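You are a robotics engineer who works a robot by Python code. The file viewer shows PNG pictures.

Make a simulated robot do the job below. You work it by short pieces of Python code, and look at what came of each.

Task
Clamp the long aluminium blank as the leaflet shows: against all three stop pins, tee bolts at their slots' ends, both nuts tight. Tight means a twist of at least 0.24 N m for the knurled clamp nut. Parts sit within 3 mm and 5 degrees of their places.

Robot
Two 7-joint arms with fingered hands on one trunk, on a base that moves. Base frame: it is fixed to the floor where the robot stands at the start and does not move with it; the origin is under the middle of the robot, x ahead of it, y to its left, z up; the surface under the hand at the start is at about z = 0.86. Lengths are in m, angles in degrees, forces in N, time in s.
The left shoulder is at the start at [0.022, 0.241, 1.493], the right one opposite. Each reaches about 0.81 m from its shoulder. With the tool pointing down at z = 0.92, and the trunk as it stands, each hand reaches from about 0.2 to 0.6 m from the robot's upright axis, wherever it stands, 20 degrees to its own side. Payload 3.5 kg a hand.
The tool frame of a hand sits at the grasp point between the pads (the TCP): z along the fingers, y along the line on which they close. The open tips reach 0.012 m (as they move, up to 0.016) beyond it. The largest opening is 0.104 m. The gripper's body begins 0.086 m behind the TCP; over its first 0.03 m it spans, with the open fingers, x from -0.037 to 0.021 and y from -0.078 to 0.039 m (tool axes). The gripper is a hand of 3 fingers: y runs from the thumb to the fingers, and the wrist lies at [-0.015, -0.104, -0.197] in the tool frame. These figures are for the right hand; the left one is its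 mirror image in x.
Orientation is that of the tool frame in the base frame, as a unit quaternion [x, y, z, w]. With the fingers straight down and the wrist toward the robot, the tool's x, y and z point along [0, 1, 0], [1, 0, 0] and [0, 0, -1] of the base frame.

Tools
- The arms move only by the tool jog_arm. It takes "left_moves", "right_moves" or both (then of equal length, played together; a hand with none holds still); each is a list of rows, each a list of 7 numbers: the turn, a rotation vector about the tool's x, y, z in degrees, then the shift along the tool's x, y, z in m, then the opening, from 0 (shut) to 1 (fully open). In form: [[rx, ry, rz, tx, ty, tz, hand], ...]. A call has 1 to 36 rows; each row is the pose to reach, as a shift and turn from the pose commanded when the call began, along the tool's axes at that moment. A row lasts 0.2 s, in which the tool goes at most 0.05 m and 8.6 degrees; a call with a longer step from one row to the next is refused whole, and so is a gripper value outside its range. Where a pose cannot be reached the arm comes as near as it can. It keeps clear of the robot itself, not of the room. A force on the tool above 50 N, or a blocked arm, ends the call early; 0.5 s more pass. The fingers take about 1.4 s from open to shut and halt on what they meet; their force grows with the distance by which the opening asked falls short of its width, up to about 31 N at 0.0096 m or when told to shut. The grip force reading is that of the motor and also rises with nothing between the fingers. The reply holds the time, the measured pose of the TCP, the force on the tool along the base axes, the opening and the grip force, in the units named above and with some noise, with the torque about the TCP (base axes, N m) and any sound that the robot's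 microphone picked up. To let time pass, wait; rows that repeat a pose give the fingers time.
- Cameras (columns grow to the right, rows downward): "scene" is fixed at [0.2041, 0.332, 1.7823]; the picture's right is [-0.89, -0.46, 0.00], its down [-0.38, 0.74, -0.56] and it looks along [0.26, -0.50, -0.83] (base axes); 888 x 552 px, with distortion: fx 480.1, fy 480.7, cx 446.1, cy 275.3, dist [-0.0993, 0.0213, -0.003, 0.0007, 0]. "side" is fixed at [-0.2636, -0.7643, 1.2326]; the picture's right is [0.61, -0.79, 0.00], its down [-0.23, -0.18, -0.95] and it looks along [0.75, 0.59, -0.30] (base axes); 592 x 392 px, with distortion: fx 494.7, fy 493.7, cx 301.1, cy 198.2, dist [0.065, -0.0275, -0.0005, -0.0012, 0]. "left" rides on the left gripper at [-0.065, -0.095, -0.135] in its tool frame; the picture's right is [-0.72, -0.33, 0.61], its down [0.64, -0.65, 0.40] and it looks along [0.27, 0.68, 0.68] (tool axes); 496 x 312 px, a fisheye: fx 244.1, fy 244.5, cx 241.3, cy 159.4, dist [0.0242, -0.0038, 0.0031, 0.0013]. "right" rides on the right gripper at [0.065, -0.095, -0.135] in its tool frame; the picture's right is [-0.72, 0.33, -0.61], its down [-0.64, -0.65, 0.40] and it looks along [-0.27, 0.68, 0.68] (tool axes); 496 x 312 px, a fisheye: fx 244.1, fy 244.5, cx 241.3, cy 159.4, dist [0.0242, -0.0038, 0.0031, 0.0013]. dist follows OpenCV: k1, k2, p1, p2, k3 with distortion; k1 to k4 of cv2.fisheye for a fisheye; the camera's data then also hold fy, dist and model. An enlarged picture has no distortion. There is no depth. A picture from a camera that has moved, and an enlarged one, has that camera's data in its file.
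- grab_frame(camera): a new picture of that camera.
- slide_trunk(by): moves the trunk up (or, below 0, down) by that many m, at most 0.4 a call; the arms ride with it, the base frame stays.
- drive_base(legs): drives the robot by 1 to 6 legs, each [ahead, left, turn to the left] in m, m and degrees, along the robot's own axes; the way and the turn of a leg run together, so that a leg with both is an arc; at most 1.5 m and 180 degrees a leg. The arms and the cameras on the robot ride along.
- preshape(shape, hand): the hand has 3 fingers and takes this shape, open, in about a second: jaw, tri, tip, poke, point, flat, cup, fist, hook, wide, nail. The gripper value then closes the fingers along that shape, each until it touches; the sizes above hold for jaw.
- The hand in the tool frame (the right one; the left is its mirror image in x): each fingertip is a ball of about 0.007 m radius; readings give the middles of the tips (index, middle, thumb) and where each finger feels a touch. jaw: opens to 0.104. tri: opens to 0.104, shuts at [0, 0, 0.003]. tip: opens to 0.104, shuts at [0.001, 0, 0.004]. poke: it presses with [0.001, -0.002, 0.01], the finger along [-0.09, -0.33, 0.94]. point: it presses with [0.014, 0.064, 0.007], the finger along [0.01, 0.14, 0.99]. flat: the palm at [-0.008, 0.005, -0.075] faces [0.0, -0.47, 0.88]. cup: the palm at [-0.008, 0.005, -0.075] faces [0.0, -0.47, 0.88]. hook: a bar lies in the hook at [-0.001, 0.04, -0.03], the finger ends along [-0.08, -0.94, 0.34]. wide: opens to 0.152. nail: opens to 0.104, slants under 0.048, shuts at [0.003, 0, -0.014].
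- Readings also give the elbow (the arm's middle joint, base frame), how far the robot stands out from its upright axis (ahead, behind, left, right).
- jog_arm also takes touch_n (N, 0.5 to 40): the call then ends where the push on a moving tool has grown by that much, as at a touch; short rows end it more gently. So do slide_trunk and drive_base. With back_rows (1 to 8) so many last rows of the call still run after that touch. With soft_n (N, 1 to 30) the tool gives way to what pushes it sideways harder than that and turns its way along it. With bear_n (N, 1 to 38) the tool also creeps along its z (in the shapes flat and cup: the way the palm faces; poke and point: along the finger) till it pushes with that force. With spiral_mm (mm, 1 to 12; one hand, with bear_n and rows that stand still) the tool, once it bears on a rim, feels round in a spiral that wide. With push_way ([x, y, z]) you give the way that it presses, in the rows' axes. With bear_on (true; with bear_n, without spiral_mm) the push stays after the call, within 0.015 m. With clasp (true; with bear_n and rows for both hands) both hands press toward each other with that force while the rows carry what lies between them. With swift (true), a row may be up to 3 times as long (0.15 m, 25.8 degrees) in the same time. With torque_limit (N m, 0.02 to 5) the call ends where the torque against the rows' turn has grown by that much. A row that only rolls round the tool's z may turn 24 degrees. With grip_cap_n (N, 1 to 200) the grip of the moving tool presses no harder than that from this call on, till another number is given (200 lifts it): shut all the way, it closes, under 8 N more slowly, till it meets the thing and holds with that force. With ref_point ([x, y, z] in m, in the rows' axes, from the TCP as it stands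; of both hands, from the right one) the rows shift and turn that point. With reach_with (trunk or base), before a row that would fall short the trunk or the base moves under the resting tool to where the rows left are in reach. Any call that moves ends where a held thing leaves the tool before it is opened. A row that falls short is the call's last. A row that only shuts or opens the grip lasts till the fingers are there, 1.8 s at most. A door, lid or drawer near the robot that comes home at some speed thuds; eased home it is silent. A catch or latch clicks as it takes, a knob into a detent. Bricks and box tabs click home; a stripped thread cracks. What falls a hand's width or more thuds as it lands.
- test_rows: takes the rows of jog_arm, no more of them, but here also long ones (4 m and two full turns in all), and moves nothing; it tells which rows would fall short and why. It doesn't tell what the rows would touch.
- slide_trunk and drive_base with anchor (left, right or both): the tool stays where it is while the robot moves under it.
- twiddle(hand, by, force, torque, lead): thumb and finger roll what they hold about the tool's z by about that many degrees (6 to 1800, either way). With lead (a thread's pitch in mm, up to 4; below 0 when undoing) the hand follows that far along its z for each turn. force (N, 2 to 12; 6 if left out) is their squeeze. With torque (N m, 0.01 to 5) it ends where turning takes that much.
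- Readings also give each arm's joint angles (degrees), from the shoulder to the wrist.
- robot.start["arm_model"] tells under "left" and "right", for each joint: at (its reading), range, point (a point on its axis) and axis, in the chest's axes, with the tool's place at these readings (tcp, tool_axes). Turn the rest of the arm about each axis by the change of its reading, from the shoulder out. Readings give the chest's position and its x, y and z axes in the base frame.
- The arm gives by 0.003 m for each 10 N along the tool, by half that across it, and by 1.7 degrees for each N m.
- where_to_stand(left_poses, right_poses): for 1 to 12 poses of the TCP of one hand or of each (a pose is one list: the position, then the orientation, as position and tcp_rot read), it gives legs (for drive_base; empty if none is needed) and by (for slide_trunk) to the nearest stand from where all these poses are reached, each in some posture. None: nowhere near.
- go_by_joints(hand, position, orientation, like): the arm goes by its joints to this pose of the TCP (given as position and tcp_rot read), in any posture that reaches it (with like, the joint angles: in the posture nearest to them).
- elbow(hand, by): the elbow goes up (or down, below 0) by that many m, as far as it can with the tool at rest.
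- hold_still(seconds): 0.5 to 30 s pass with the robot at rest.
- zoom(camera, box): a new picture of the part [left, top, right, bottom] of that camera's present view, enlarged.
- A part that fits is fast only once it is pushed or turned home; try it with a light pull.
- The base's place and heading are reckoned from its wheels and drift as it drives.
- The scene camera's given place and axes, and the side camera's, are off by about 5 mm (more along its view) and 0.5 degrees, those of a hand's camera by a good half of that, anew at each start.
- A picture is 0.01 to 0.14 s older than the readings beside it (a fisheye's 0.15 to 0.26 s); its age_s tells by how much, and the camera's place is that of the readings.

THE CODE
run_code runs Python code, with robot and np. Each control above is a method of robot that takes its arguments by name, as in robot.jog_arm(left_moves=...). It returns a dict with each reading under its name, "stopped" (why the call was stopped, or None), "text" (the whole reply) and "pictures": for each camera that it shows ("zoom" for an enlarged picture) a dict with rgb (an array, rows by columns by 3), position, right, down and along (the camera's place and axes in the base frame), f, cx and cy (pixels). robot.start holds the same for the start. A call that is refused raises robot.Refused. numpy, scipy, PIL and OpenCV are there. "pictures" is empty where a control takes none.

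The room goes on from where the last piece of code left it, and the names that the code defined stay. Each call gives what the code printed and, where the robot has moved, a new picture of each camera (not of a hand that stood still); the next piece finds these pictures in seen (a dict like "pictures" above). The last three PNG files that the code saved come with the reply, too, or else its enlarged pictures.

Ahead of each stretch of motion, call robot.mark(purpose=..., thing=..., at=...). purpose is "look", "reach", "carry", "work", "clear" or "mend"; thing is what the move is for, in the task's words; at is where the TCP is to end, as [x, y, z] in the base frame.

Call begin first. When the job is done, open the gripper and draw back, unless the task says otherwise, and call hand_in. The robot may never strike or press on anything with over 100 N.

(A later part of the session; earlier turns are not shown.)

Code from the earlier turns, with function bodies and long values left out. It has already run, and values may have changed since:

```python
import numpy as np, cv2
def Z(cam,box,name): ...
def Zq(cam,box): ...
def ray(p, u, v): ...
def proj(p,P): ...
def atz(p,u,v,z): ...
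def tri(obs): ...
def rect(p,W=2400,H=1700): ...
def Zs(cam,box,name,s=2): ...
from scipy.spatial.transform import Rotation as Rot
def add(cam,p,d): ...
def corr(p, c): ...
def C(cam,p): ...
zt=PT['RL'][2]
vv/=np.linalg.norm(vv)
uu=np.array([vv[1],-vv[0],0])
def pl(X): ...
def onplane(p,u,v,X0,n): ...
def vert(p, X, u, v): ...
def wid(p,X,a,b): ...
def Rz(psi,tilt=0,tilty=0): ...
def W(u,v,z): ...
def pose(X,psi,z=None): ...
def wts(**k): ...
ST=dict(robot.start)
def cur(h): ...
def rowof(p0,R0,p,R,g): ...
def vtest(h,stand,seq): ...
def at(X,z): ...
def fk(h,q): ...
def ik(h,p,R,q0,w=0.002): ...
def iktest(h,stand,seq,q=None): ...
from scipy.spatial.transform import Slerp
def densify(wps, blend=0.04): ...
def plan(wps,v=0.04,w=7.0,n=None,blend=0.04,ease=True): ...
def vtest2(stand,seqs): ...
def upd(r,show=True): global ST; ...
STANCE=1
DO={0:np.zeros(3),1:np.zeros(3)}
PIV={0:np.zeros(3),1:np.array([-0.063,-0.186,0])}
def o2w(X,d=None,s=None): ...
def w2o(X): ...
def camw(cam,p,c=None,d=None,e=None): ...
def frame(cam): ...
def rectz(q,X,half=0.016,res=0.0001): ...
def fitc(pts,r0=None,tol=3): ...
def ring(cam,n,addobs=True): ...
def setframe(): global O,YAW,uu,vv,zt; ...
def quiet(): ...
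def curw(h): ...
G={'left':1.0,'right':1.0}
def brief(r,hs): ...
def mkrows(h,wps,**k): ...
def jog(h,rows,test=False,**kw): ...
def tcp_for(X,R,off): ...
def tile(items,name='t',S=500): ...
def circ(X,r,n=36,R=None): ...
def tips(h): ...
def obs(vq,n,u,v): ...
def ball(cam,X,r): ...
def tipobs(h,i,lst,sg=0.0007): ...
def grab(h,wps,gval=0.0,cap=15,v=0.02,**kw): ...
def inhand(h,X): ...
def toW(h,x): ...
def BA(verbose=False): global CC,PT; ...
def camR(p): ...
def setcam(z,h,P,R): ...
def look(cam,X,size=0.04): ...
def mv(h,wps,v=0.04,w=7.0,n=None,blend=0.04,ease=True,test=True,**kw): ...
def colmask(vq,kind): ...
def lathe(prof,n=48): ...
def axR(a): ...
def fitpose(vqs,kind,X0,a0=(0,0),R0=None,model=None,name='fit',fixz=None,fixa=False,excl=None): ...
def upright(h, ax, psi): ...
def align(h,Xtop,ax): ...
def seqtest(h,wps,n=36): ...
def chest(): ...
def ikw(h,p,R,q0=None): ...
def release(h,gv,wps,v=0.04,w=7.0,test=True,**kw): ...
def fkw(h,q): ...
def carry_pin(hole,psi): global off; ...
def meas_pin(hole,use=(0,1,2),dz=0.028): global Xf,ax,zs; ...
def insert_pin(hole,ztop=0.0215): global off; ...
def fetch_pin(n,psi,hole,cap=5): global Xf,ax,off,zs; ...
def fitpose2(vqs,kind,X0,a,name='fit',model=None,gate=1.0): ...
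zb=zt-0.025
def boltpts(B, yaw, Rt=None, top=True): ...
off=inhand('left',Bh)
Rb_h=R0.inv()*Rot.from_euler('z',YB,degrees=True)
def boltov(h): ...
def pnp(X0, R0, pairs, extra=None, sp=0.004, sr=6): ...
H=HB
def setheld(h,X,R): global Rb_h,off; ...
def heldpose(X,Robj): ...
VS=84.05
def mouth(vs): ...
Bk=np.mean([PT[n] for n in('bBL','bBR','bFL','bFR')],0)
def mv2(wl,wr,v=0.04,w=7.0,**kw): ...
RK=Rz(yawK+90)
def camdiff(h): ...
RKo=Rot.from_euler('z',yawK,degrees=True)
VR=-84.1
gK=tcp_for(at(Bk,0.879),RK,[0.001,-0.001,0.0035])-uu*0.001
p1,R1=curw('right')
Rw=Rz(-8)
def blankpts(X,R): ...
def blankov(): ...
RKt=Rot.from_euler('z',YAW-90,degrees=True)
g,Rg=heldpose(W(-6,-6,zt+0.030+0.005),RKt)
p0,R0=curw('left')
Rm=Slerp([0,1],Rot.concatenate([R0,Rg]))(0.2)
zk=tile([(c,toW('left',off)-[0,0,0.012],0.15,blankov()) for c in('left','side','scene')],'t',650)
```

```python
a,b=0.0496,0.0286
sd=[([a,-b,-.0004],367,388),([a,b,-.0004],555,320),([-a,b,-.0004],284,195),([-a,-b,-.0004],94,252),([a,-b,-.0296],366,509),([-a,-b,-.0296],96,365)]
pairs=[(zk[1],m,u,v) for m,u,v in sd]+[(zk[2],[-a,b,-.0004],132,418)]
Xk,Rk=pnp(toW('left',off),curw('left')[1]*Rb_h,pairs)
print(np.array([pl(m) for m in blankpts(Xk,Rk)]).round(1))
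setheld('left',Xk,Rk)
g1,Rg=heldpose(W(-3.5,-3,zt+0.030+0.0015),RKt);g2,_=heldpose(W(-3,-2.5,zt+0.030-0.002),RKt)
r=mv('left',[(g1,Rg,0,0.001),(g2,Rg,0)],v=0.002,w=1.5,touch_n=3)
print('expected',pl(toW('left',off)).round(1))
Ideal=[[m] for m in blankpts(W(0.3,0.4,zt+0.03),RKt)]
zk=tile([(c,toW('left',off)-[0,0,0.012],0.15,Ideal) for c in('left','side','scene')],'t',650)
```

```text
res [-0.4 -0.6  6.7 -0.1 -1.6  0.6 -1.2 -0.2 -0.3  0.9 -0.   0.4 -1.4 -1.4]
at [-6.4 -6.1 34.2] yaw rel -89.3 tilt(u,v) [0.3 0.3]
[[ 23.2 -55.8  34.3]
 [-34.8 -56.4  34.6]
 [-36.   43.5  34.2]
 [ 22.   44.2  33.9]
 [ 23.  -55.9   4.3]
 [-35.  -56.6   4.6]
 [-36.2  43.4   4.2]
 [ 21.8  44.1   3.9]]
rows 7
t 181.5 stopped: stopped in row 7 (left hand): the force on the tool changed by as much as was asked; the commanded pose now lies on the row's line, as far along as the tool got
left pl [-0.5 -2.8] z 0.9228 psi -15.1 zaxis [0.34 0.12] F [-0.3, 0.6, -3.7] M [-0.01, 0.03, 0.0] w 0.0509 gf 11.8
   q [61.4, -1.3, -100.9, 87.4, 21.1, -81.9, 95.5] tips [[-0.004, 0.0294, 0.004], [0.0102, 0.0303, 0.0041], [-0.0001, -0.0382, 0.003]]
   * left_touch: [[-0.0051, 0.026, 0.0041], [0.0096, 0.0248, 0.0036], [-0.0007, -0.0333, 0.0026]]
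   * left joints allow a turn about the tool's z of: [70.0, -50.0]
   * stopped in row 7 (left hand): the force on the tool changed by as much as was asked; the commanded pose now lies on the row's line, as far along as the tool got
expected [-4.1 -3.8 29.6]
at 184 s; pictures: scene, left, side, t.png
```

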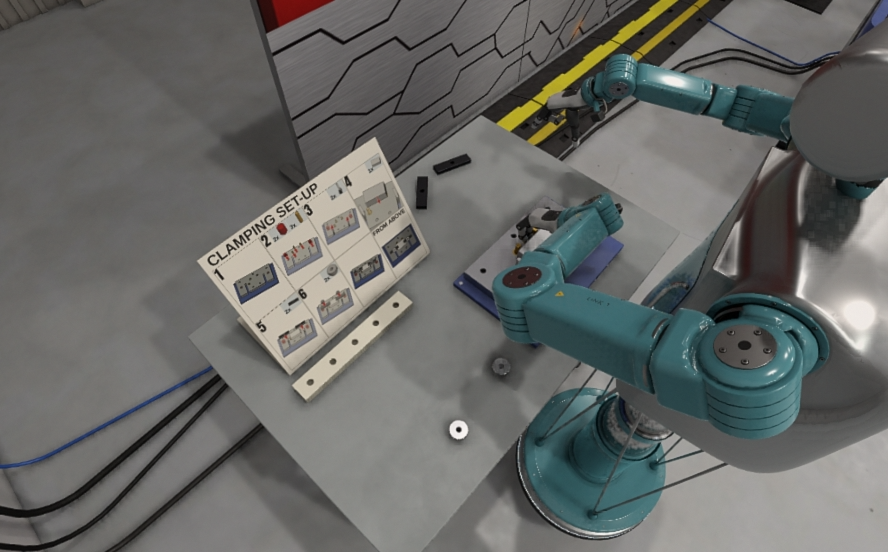

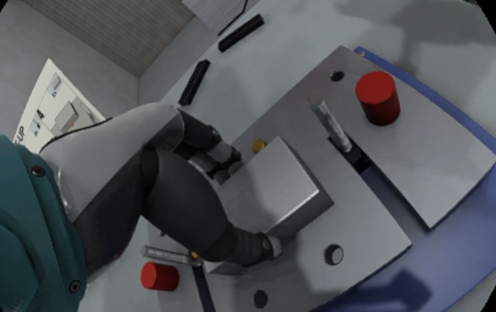

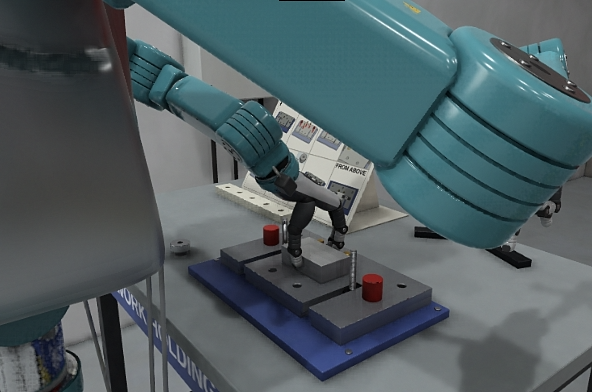

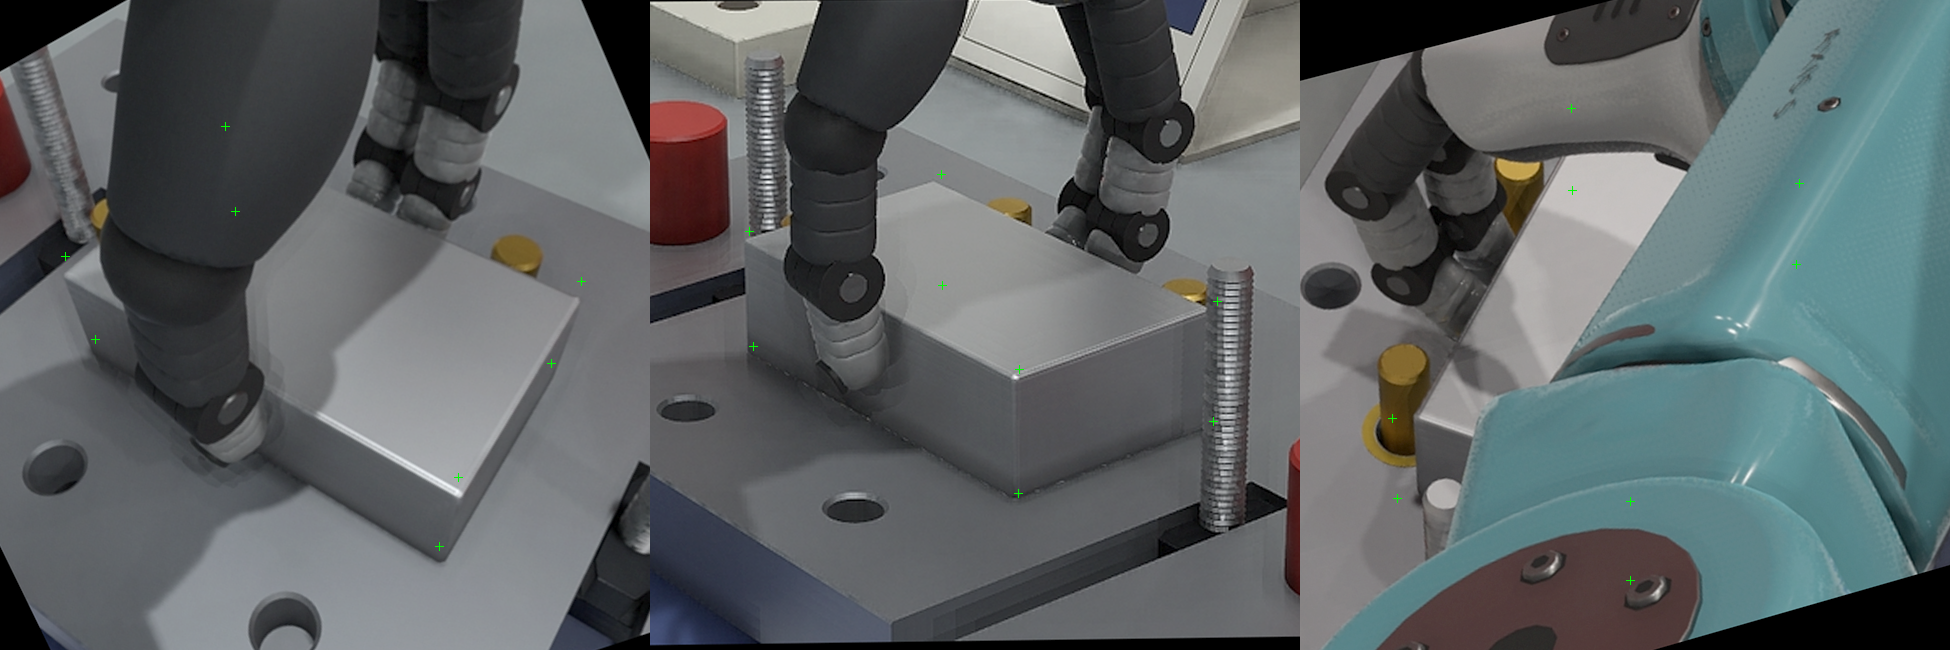

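```python
robot.mark(purpose='work',thing='aluminium blank',at=w2o(W(4,1,0.922)).tolist())
p0,R0=curw('left')
r=mv('left',[(p0+uu*0.007+vv*0.0065-[0,0,0.0008],R0,0)],v=0.002,touch_n=7)
print('expected',pl(toW('left',off)).round(1),'F(u,v)',np.array(r['left_contact_force'])@uu,np.array(r['left_contact_force'])@vv)
zk=tile([(c,W(0,0,zt+0.018),0.135,Ideal) for c in('side','scene')],'t',900)
```

```text
rows 8
t 186.9 stopped: None
left pl [4.4 0.9] z 0.9233 psi -15.2 zaxis [ 0.16 -0.02] F [-4.8, -2.0, -2.2] M [0.02, 0.07, 0.02] w 0.0513 gf 12.0
   q [61.6, -0.5, -100.5, 87.4, 21.4, -80.9, 94.8] tips [[-0.006, 0.0294, 0.0045], [0.0107, 0.03, 0.0024], [-0.0019, -0.0388, 0.0029]]
   * left_touch: [[-0.0065, 0.0237, 0.0043], [0.012, 0.0246, 0.003], [-0.0015, -0.0343, 0.0029]]
   * left joints allow a turn about the tool's z of: [70.0, -50.0]
expected [ 0.9 -0.1 30.1] F(u,v) -4.1270144185926005 -3.163503119759608
at 189 s; pictures: scene, left, side, t.png
```

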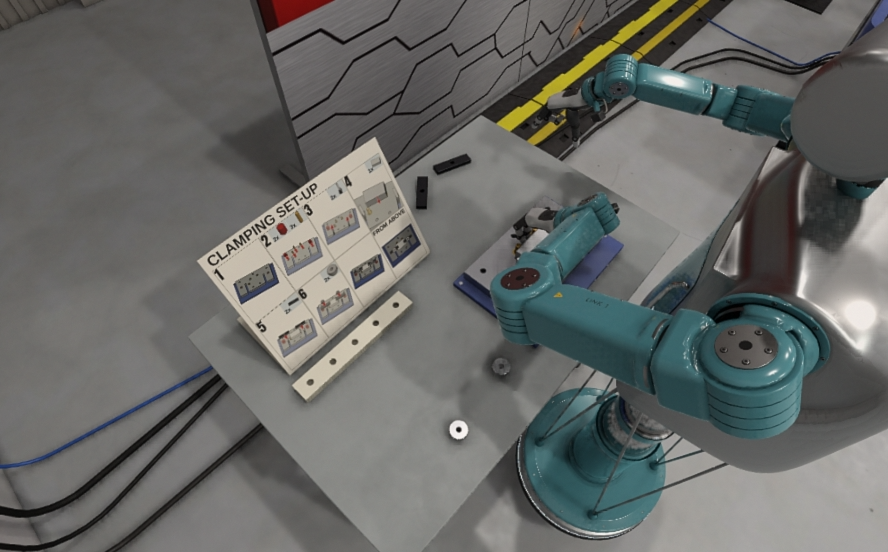

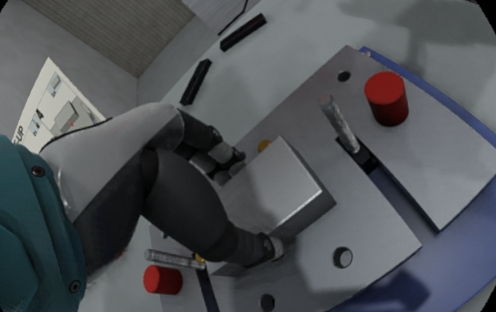

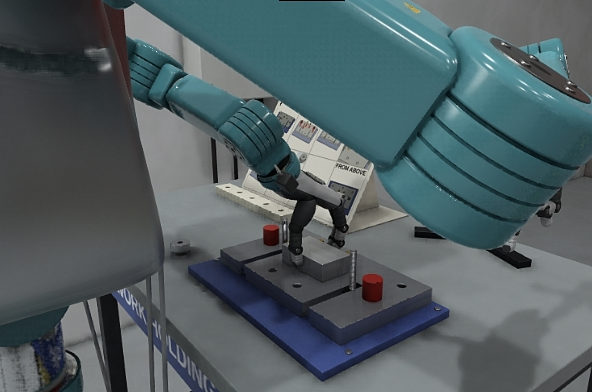

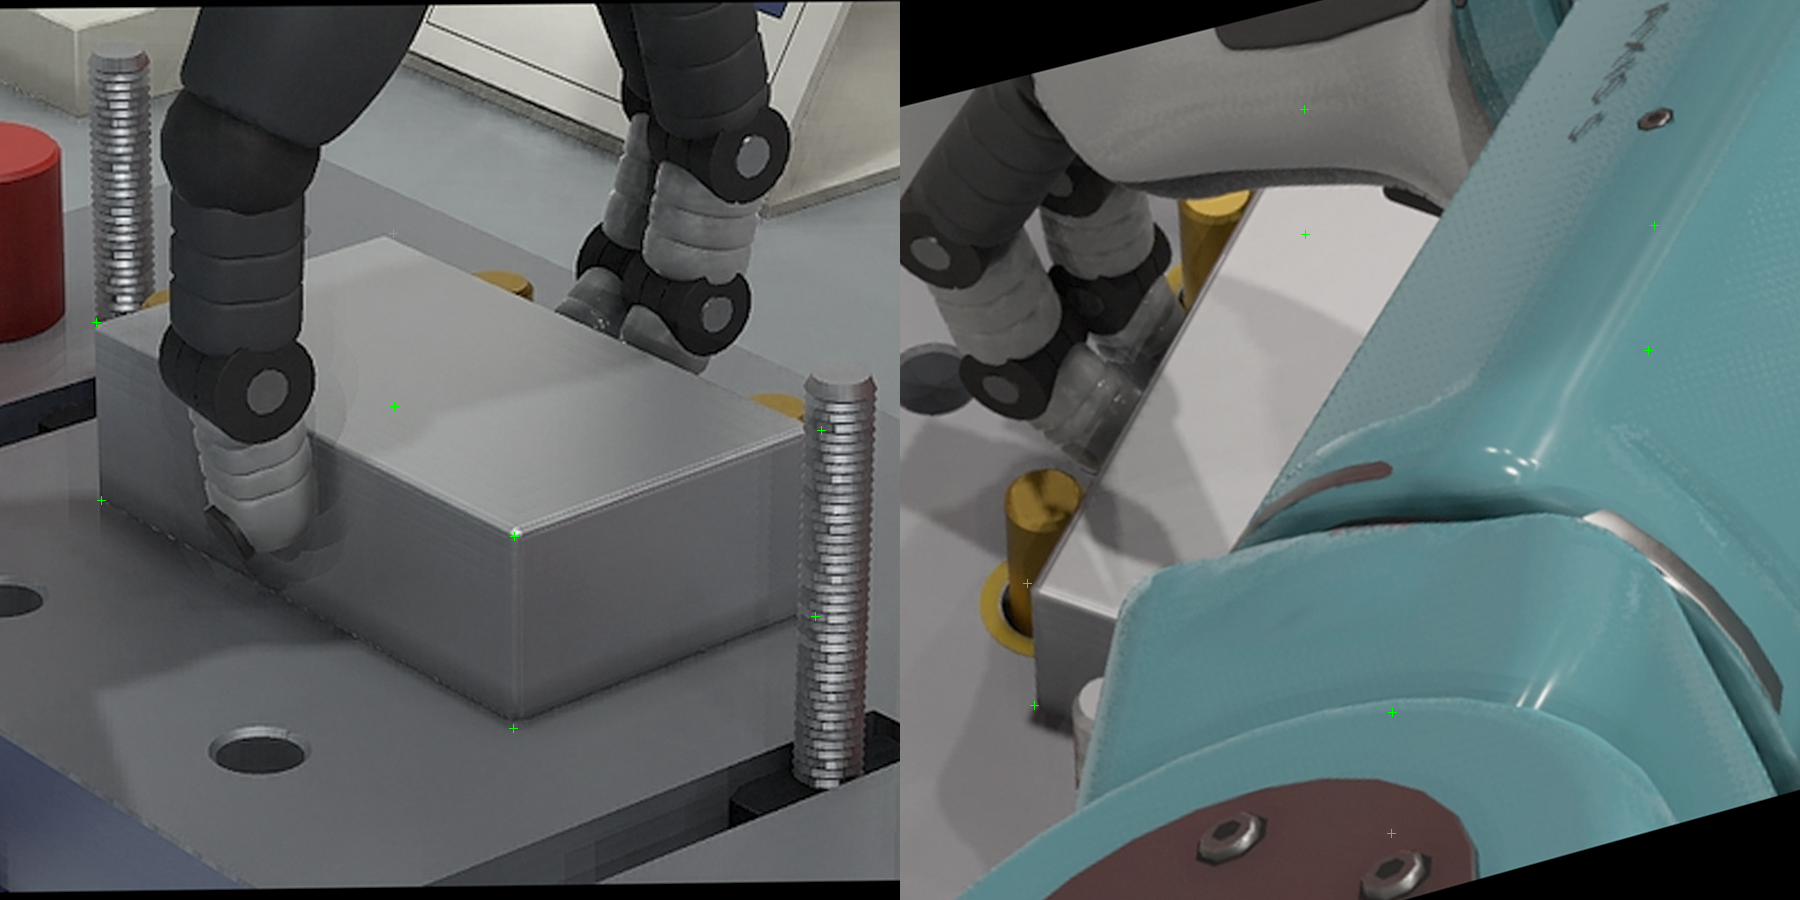

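```python
def line(a,b,n=40): return np.linspace(a,b,n)
edge=line(W(29.3,-50,zt+.03),W(29.3,50,zt+.03),60)
zq=tile([('scene',PT['Y2']+[0,0,0.022],0.045,[edge,circ(PT['Y2']+[0,0,0.026],0.0048,16)]),('scene',PT['Y3']+[0,0,0.022],0.045,[edge,circ(PT['Y3']+[0,0,0.026],0.0048,16)]),('side',W(-29,-50,zt+0.015),0.045,Ideal)],'t',600)
```

```text
at 192 s; pictures: t.png
```

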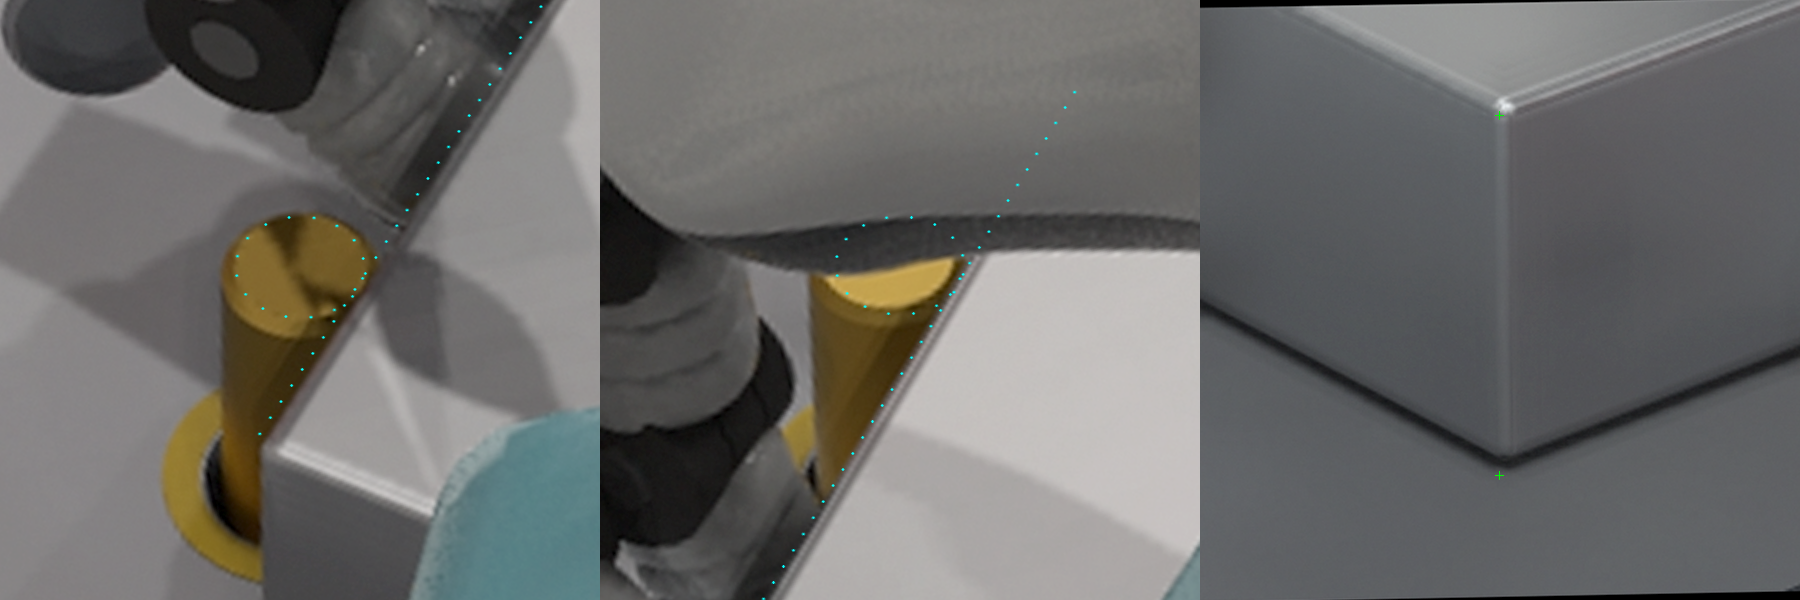

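```python
p0,R0=curw('left');Q=Rot.from_euler('z',-1.2,degrees=True);pv=W(29,-32,p0[2])
r=mv('left',[(pv+Q.apply(p0-pv)+uu*0.0006-[0,0,0.0015],Q*R0,0)],n=3,touch_n=7)
print('F(u,v)',np.array(r['left_contact_force'])@uu,np.array(r['left_contact_force'])@vv)
zq=tile([('scene',PT['Y2']+[0,0,0.022],0.045,[edge,circ(PT['Y2']+[0,0,0.026],0.0048,16)]),('scene',PT['Y3']+[0,0,0.022],0.045,[edge,circ(PT['Y3']+[0,0,0.026],0.0048,16)]),('side',W(-29,-50,zt+0.015),0.045,Ideal)],'t',600)
```

```text
rows 3
t 195.2 stopped: None
left pl [5.8 1.5] z 0.9225 psi -16.2 zaxis [ 0.23 -0.11] F [-5.8, -3.3, 1.4] M [0.02, 0.08, 0.19] w 0.0523 gf 12.7
   q [61.7, -0.1, -100.6, 87.5, 21.2, -79.9, 94.1] tips [[-0.006, 0.028, 0.0038], [0.0098, 0.0289, 0.0035], [-0.0008, -0.0407, 0.0026]]
   * left_touch: [[-0.0069, 0.0243, 0.0039], [0.0103, 0.0222, 0.0042], [-0.001, -0.0354, 0.0029]]
   * left joints allow a turn about the tool's z of: [60.0, -50.0]
F(u,v) -4.7603965735409925 -4.676390110183193
at 198 s; pictures: scene, side, t.png
```

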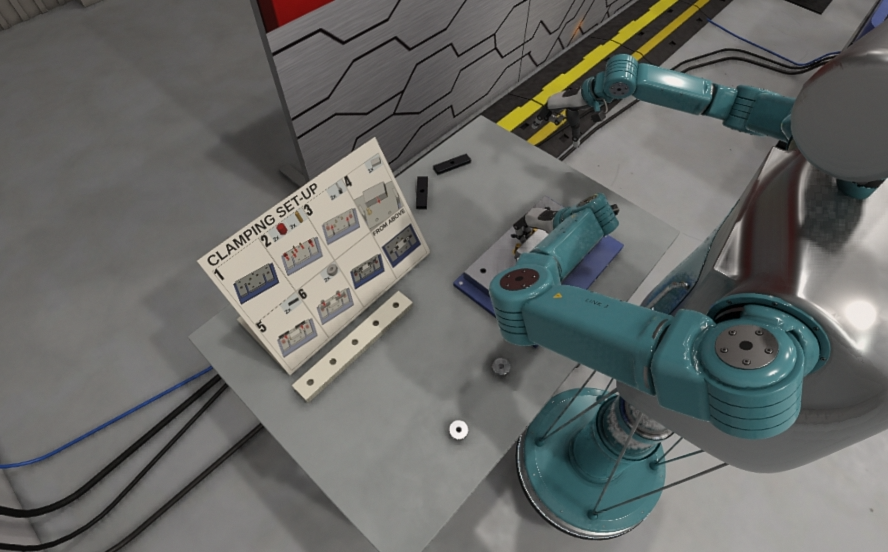

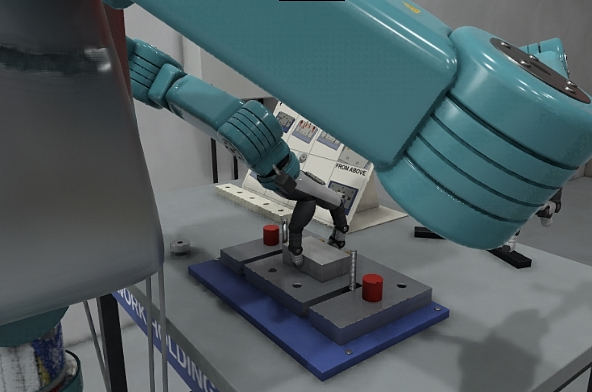

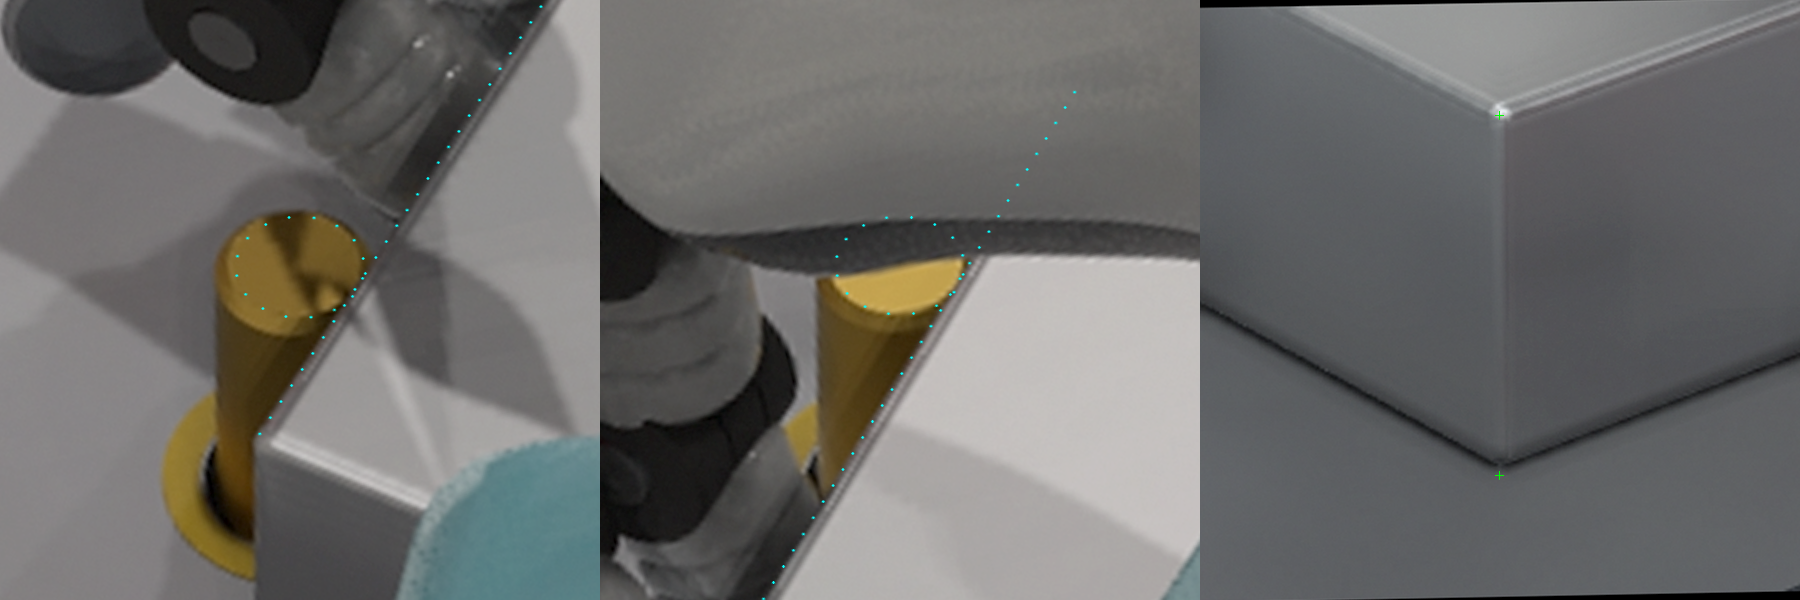

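```python
x,y,h0=ST['robot x, y, heading'];pu,pv_=pl(np.array([x,y,0]))[:2];print(pu,pv_,h0,pl(PT['st1']),pl(PT['st2']))
def ikt(h,hd,by,X,R,q0):
    c,Rc=chest();x,y,h0=ST['robot x, y, heading'];B=np.array([x,y,0]);Q=Rot.from_euler('z',h0-hd,degrees=True)
    p=Q.apply(np.array(X)-B)+B-[0,0,by]
    q,e=ik(h,Rc.inv().apply(p-c),Rc.inv()*Q*R,np.array(q0,float));return q.round(0),round(float(e),1)
for hd in(12,18,24):
  for by in(-0.03,-0.07):
    print(hd,by,ikt('right',hd,by,at(PT['st1'],0.87),Rz(27.1),[45,25,-20,40,45,-45,-20]),ikt('right',hd,by,at(PT['st2'],0.87),Rz(-34.4),[35,30,-20,50,20,-45,30]))
  for by in(-0.03,0.04):
    print('   place',by,[ikt('right',hd,by,W(0,v,z),Rz(YAW),[0,40,-40,120,0,-70,70])[0][3] for v in(84,-84) for z in(0.98,0.94)])
quiet()
```

```text
-400.71692955333054 55.36894543212342 -9.9 [345.0084  23.9614 -25.8212] [ 357.5749 -106.7655  -25.8555]
12 -0.03 (array([ 61.,  17., -21.,  11.,  56., -36., -45.]), 10.3) (array([ 52.,  25., -25.,  29.,   8., -49.,  49.]), 0.0)
12 -0.07 (array([ 66.,  18., -20.,  11.,  52., -44., -43.]), 1.2) (array([ 49.,  28., -23.,  44.,   9., -60.,  48.]), 0.0)
   place -0.03 [np.float64(130.0), np.float64(125.0), np.float64(144.0), np.float64(143.0)]
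   place 0.04 [np.float64(121.0), np.float64(114.0), np.float64(138.0), np.float64(130.0)]
18 -0.03 (array([ 54.,  26., -17.,  23.,  54., -44., -40.]), 0.0) (array([ 40.,  33., -17.,  46.,   9., -56.,  51.]), 0.0)
18 -0.07 (array([ 49.,  31., -20.,  41.,  52., -52., -27.]), 0.0) (array([ 39.,  37., -17.,  56.,  11., -64.,  50.]), 0.0)
   place -0.03 [np.float64(135.0), np.float64(130.0), np.float64(144.0), np.float64(144.0)]
   place 0.04 [np.float64(125.0), np.float64(119.0), np.float64(141.0), np.float64(133.0)]
24 -0.03 (array([ 40.,  36., -15.,  43.,  55., -47., -28.]), 0.0) (array([ 29.,  41., -10.,  57.,  12., -59.,  54.]), 0.0)
24 -0.07 (array([ 38.,  40., -16.,  53.,  54., -53., -21.]), 0.0) (array([ 28.,  44., -10.,  65.,  15., -66.,  54.]), 0.0)
   place -0.03 [np.float64(139.0), np.float64(134.0), np.float64(144.0), np.float64(144.0)]
   place 0.04 [np.float64(130.0), np.float64(123.0), np.float64(143.0), np.float64(136.0)]
at 198 s; pictures: q.png
```

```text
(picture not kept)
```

```python
p0,R0=curw('left')
robot.mark(purpose='clear',thing='aluminium blank',at=w2o(W(-70,450,1.03)).tolist())
jog('left',[[0,0,0,0,0,0,0.74]])
p0,R0=curw('left')
r=mv('left',[(at(p0,1.0),R0,0.74,(0.03,0.06)),(W(-70,450,1.04),Rz(-60),0.8)],v=0.04)
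side_e=line(W(-29,50.35,zt+.03),W(29.3,50.35,zt+.03),40)
zq=tile([('scene',PT[n]+[0,0,0.022],0.05,[edge,side_e,circ(PT[n]+[0,0,0.026],0.0048,16)]) for n in('Y1','Y2','Y3')],'t',600)
zq2=tile([(c,W(0,0,zt+0.03),0.30,[[W(0.4,VS,zb+H)],[W(0.4,VR,zb+H)]]+Ideal) for c in('side','scene')],'t2',900)
```

```text
t 201.1 stopped: None
left pl [ 5.1 -0.6] z 0.9234 psi -15.8 zaxis [-0.04 -0.32] F [0.4, 1.1, 0.4] M [0.02, 0.01, 0.0] w 0.079 gf 0.1
   q [61.5, -0.3, -100.3, 87.5, 21.3, -80.4, 94.3] tips [[-0.0064, 0.0458, 0.0046], [0.0112, 0.0453, 0.0038], [-0.0004, -0.0472, 0.0031]]
   * left_mean force: [-0.92, -0.41, -0.83]
   * right_mean force: [0.05, -0.02, -0.02]
   * left joints allow a turn about the tool's z of: [70.0, -50.0]
rows 16
t 205.1 stopped: None
left pl [-61.4 454.1] z 1.0413 psi -60.6 zaxis [0.5  0.37] F [-0.6, 0.4, 0.5] M [-0.02, 0.01, -0.03] w 0.0839 gf 0.0
   q [86.2, 89.1, -103.8, 112.2, 105.8, -39.8, -40.5] tips [[-0.0055, 0.0484, 0.0038], [0.0111, 0.0494, 0.004], [-0.0003, -0.049, 0.0027]]
   * left joints allow a turn about the tool's z of: [160.0, -170.0]
at 209 s; pictures: scene, left, side, t.png, t2.png
```

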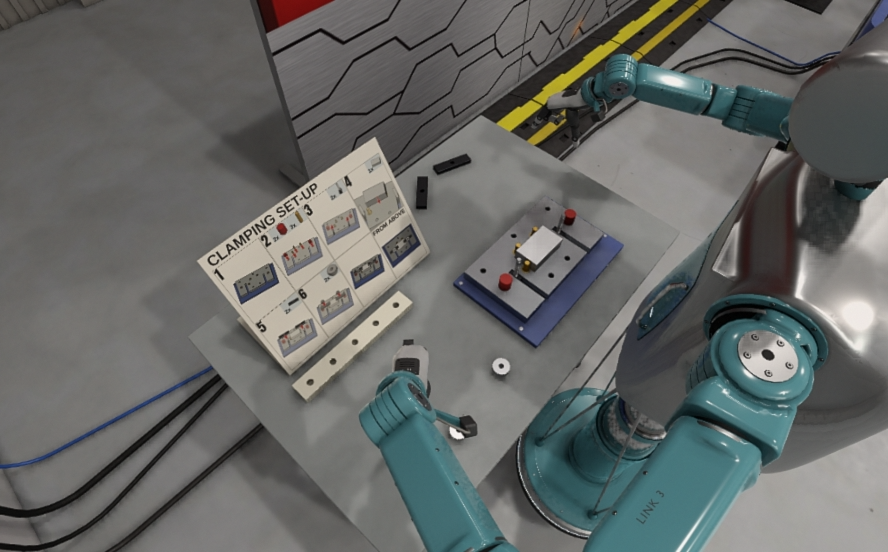

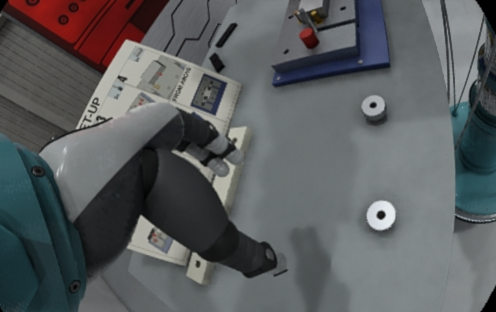

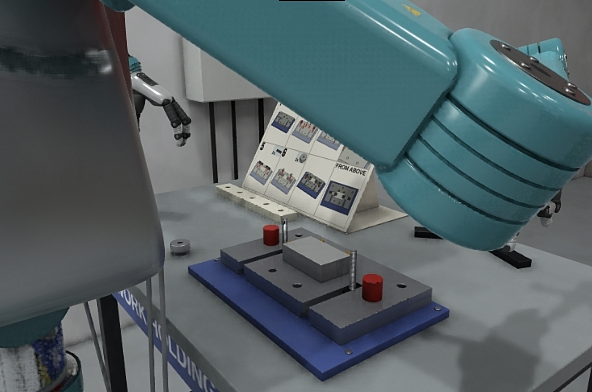

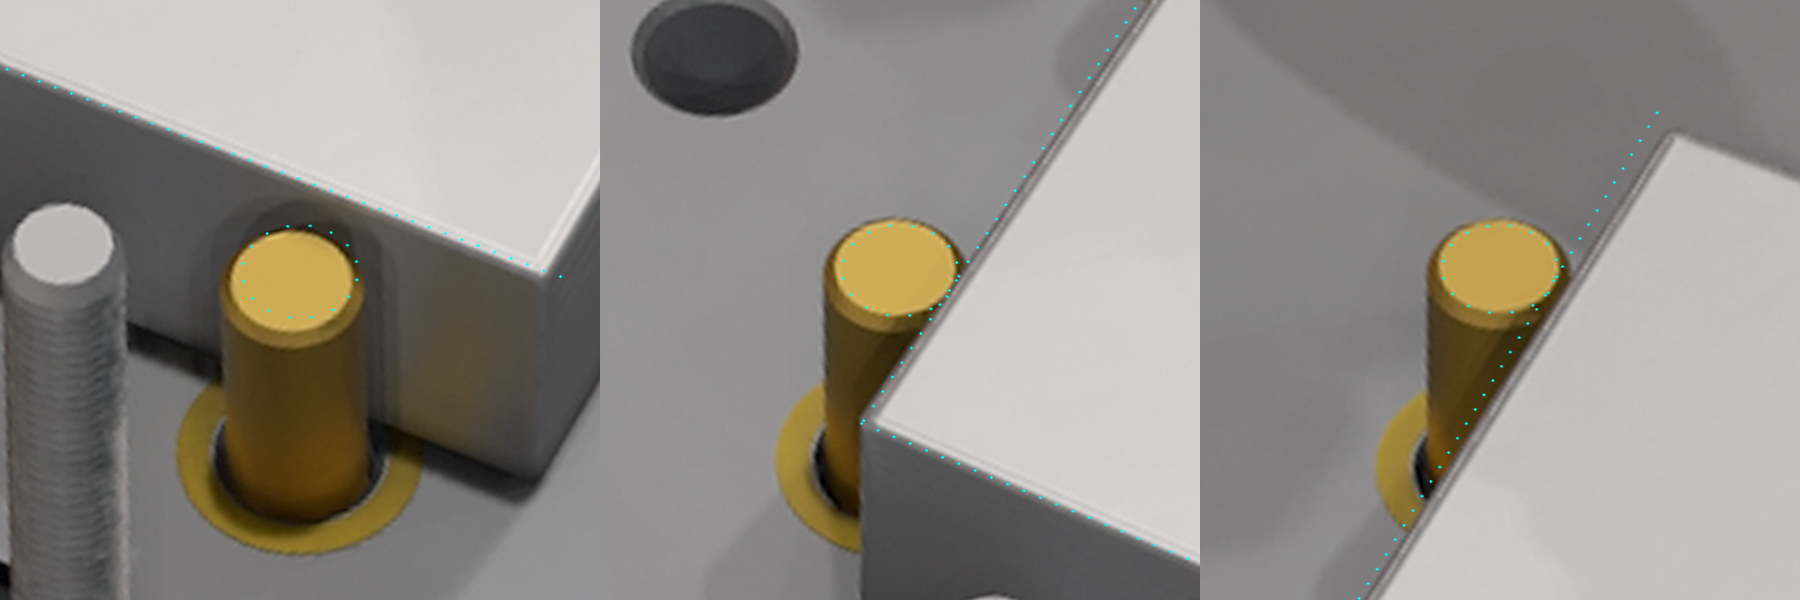

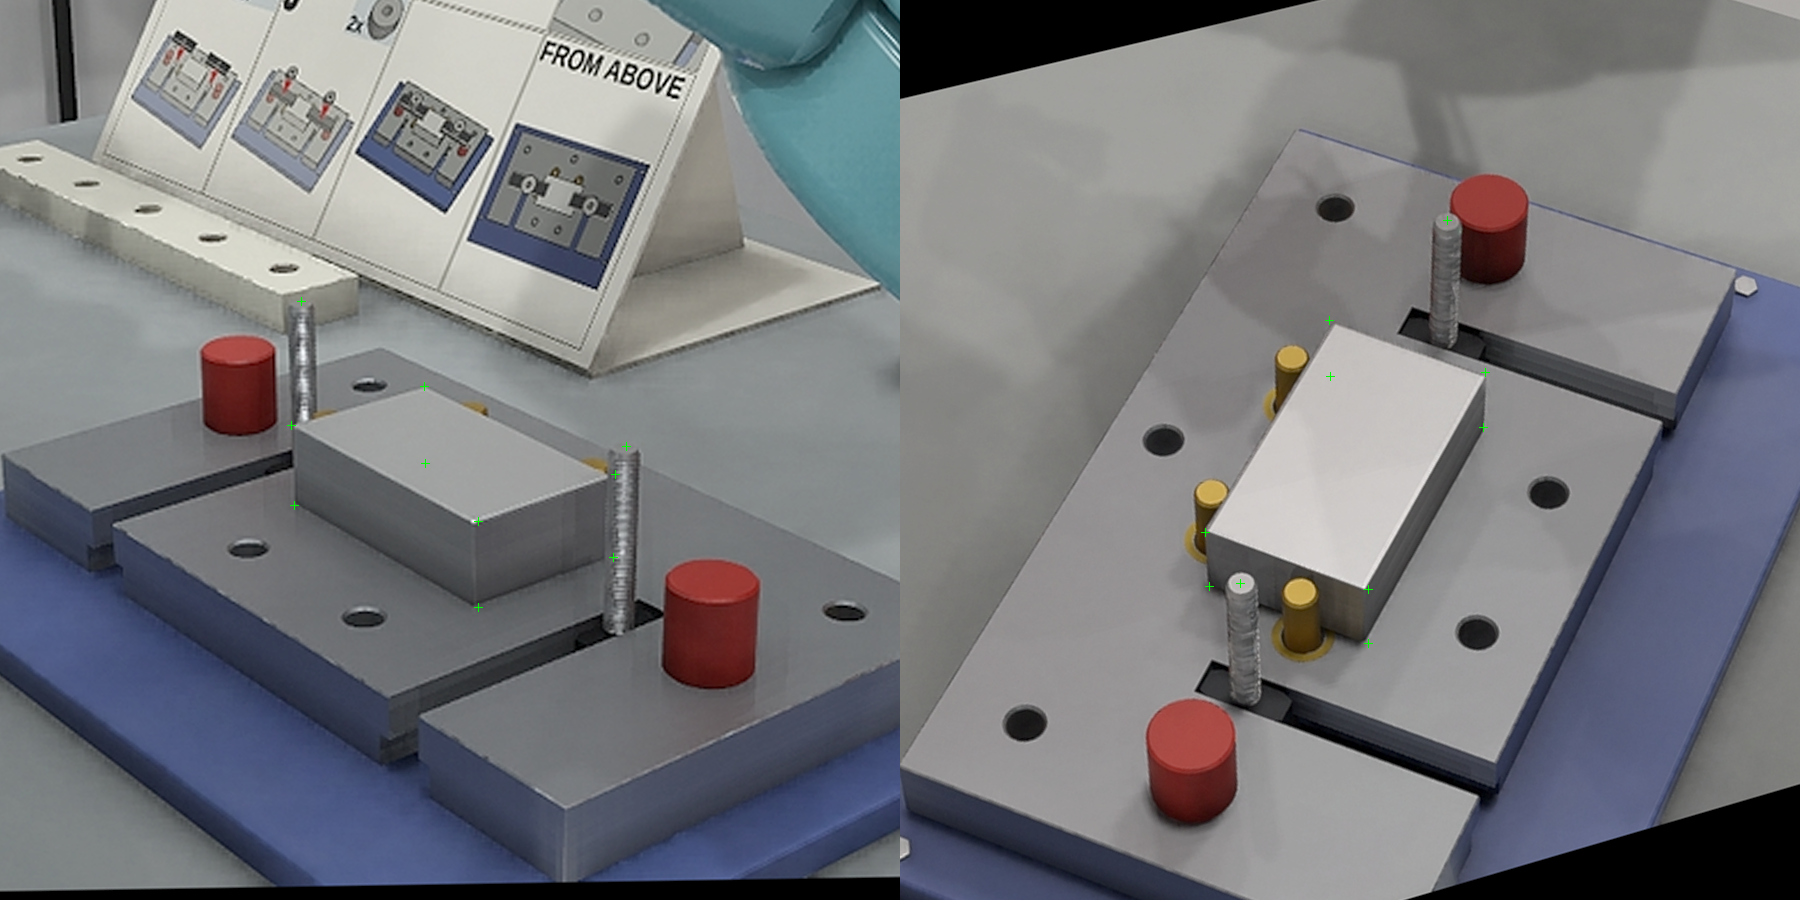

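```python
import inspect
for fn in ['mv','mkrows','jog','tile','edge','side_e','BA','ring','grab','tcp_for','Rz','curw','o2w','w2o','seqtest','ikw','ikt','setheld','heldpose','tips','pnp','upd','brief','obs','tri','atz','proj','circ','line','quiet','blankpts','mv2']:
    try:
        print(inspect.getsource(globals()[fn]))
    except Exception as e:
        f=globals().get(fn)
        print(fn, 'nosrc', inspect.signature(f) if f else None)
print(STANCE,DO,PIV)
print({k:np.round(pl(v),1).tolist() for k,v in PT.items()})
```

```text
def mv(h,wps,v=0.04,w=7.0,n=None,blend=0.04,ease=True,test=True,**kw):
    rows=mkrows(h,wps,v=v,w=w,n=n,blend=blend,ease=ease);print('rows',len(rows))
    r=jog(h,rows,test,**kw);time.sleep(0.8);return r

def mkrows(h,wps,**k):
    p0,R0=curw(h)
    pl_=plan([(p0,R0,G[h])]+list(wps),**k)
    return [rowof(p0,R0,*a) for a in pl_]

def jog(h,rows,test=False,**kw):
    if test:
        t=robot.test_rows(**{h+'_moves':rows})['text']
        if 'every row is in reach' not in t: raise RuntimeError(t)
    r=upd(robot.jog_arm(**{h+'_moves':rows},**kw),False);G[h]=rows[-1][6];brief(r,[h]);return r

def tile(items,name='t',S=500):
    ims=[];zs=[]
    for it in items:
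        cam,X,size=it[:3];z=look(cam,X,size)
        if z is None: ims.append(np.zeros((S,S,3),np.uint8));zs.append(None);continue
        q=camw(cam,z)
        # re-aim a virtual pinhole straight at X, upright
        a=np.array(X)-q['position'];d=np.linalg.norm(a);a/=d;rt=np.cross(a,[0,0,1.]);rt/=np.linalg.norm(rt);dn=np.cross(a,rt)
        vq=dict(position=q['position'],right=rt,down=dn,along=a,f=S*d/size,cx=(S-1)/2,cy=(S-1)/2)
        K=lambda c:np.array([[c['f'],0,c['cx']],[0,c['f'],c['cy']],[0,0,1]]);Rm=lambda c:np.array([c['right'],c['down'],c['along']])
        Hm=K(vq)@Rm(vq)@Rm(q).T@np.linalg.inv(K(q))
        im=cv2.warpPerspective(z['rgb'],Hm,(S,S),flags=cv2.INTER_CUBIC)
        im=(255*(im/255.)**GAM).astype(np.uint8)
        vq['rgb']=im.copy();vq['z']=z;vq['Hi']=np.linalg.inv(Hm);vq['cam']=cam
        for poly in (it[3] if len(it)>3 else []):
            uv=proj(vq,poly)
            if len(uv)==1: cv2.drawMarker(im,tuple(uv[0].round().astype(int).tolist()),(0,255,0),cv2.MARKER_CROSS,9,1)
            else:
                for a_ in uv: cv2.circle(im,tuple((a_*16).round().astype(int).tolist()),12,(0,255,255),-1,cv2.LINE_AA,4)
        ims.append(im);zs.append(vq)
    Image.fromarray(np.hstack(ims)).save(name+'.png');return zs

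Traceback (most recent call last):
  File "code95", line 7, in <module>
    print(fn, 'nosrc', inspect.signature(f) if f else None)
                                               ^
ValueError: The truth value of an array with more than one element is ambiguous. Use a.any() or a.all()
at 209 s; pictures: none, as the robot has not moved
```

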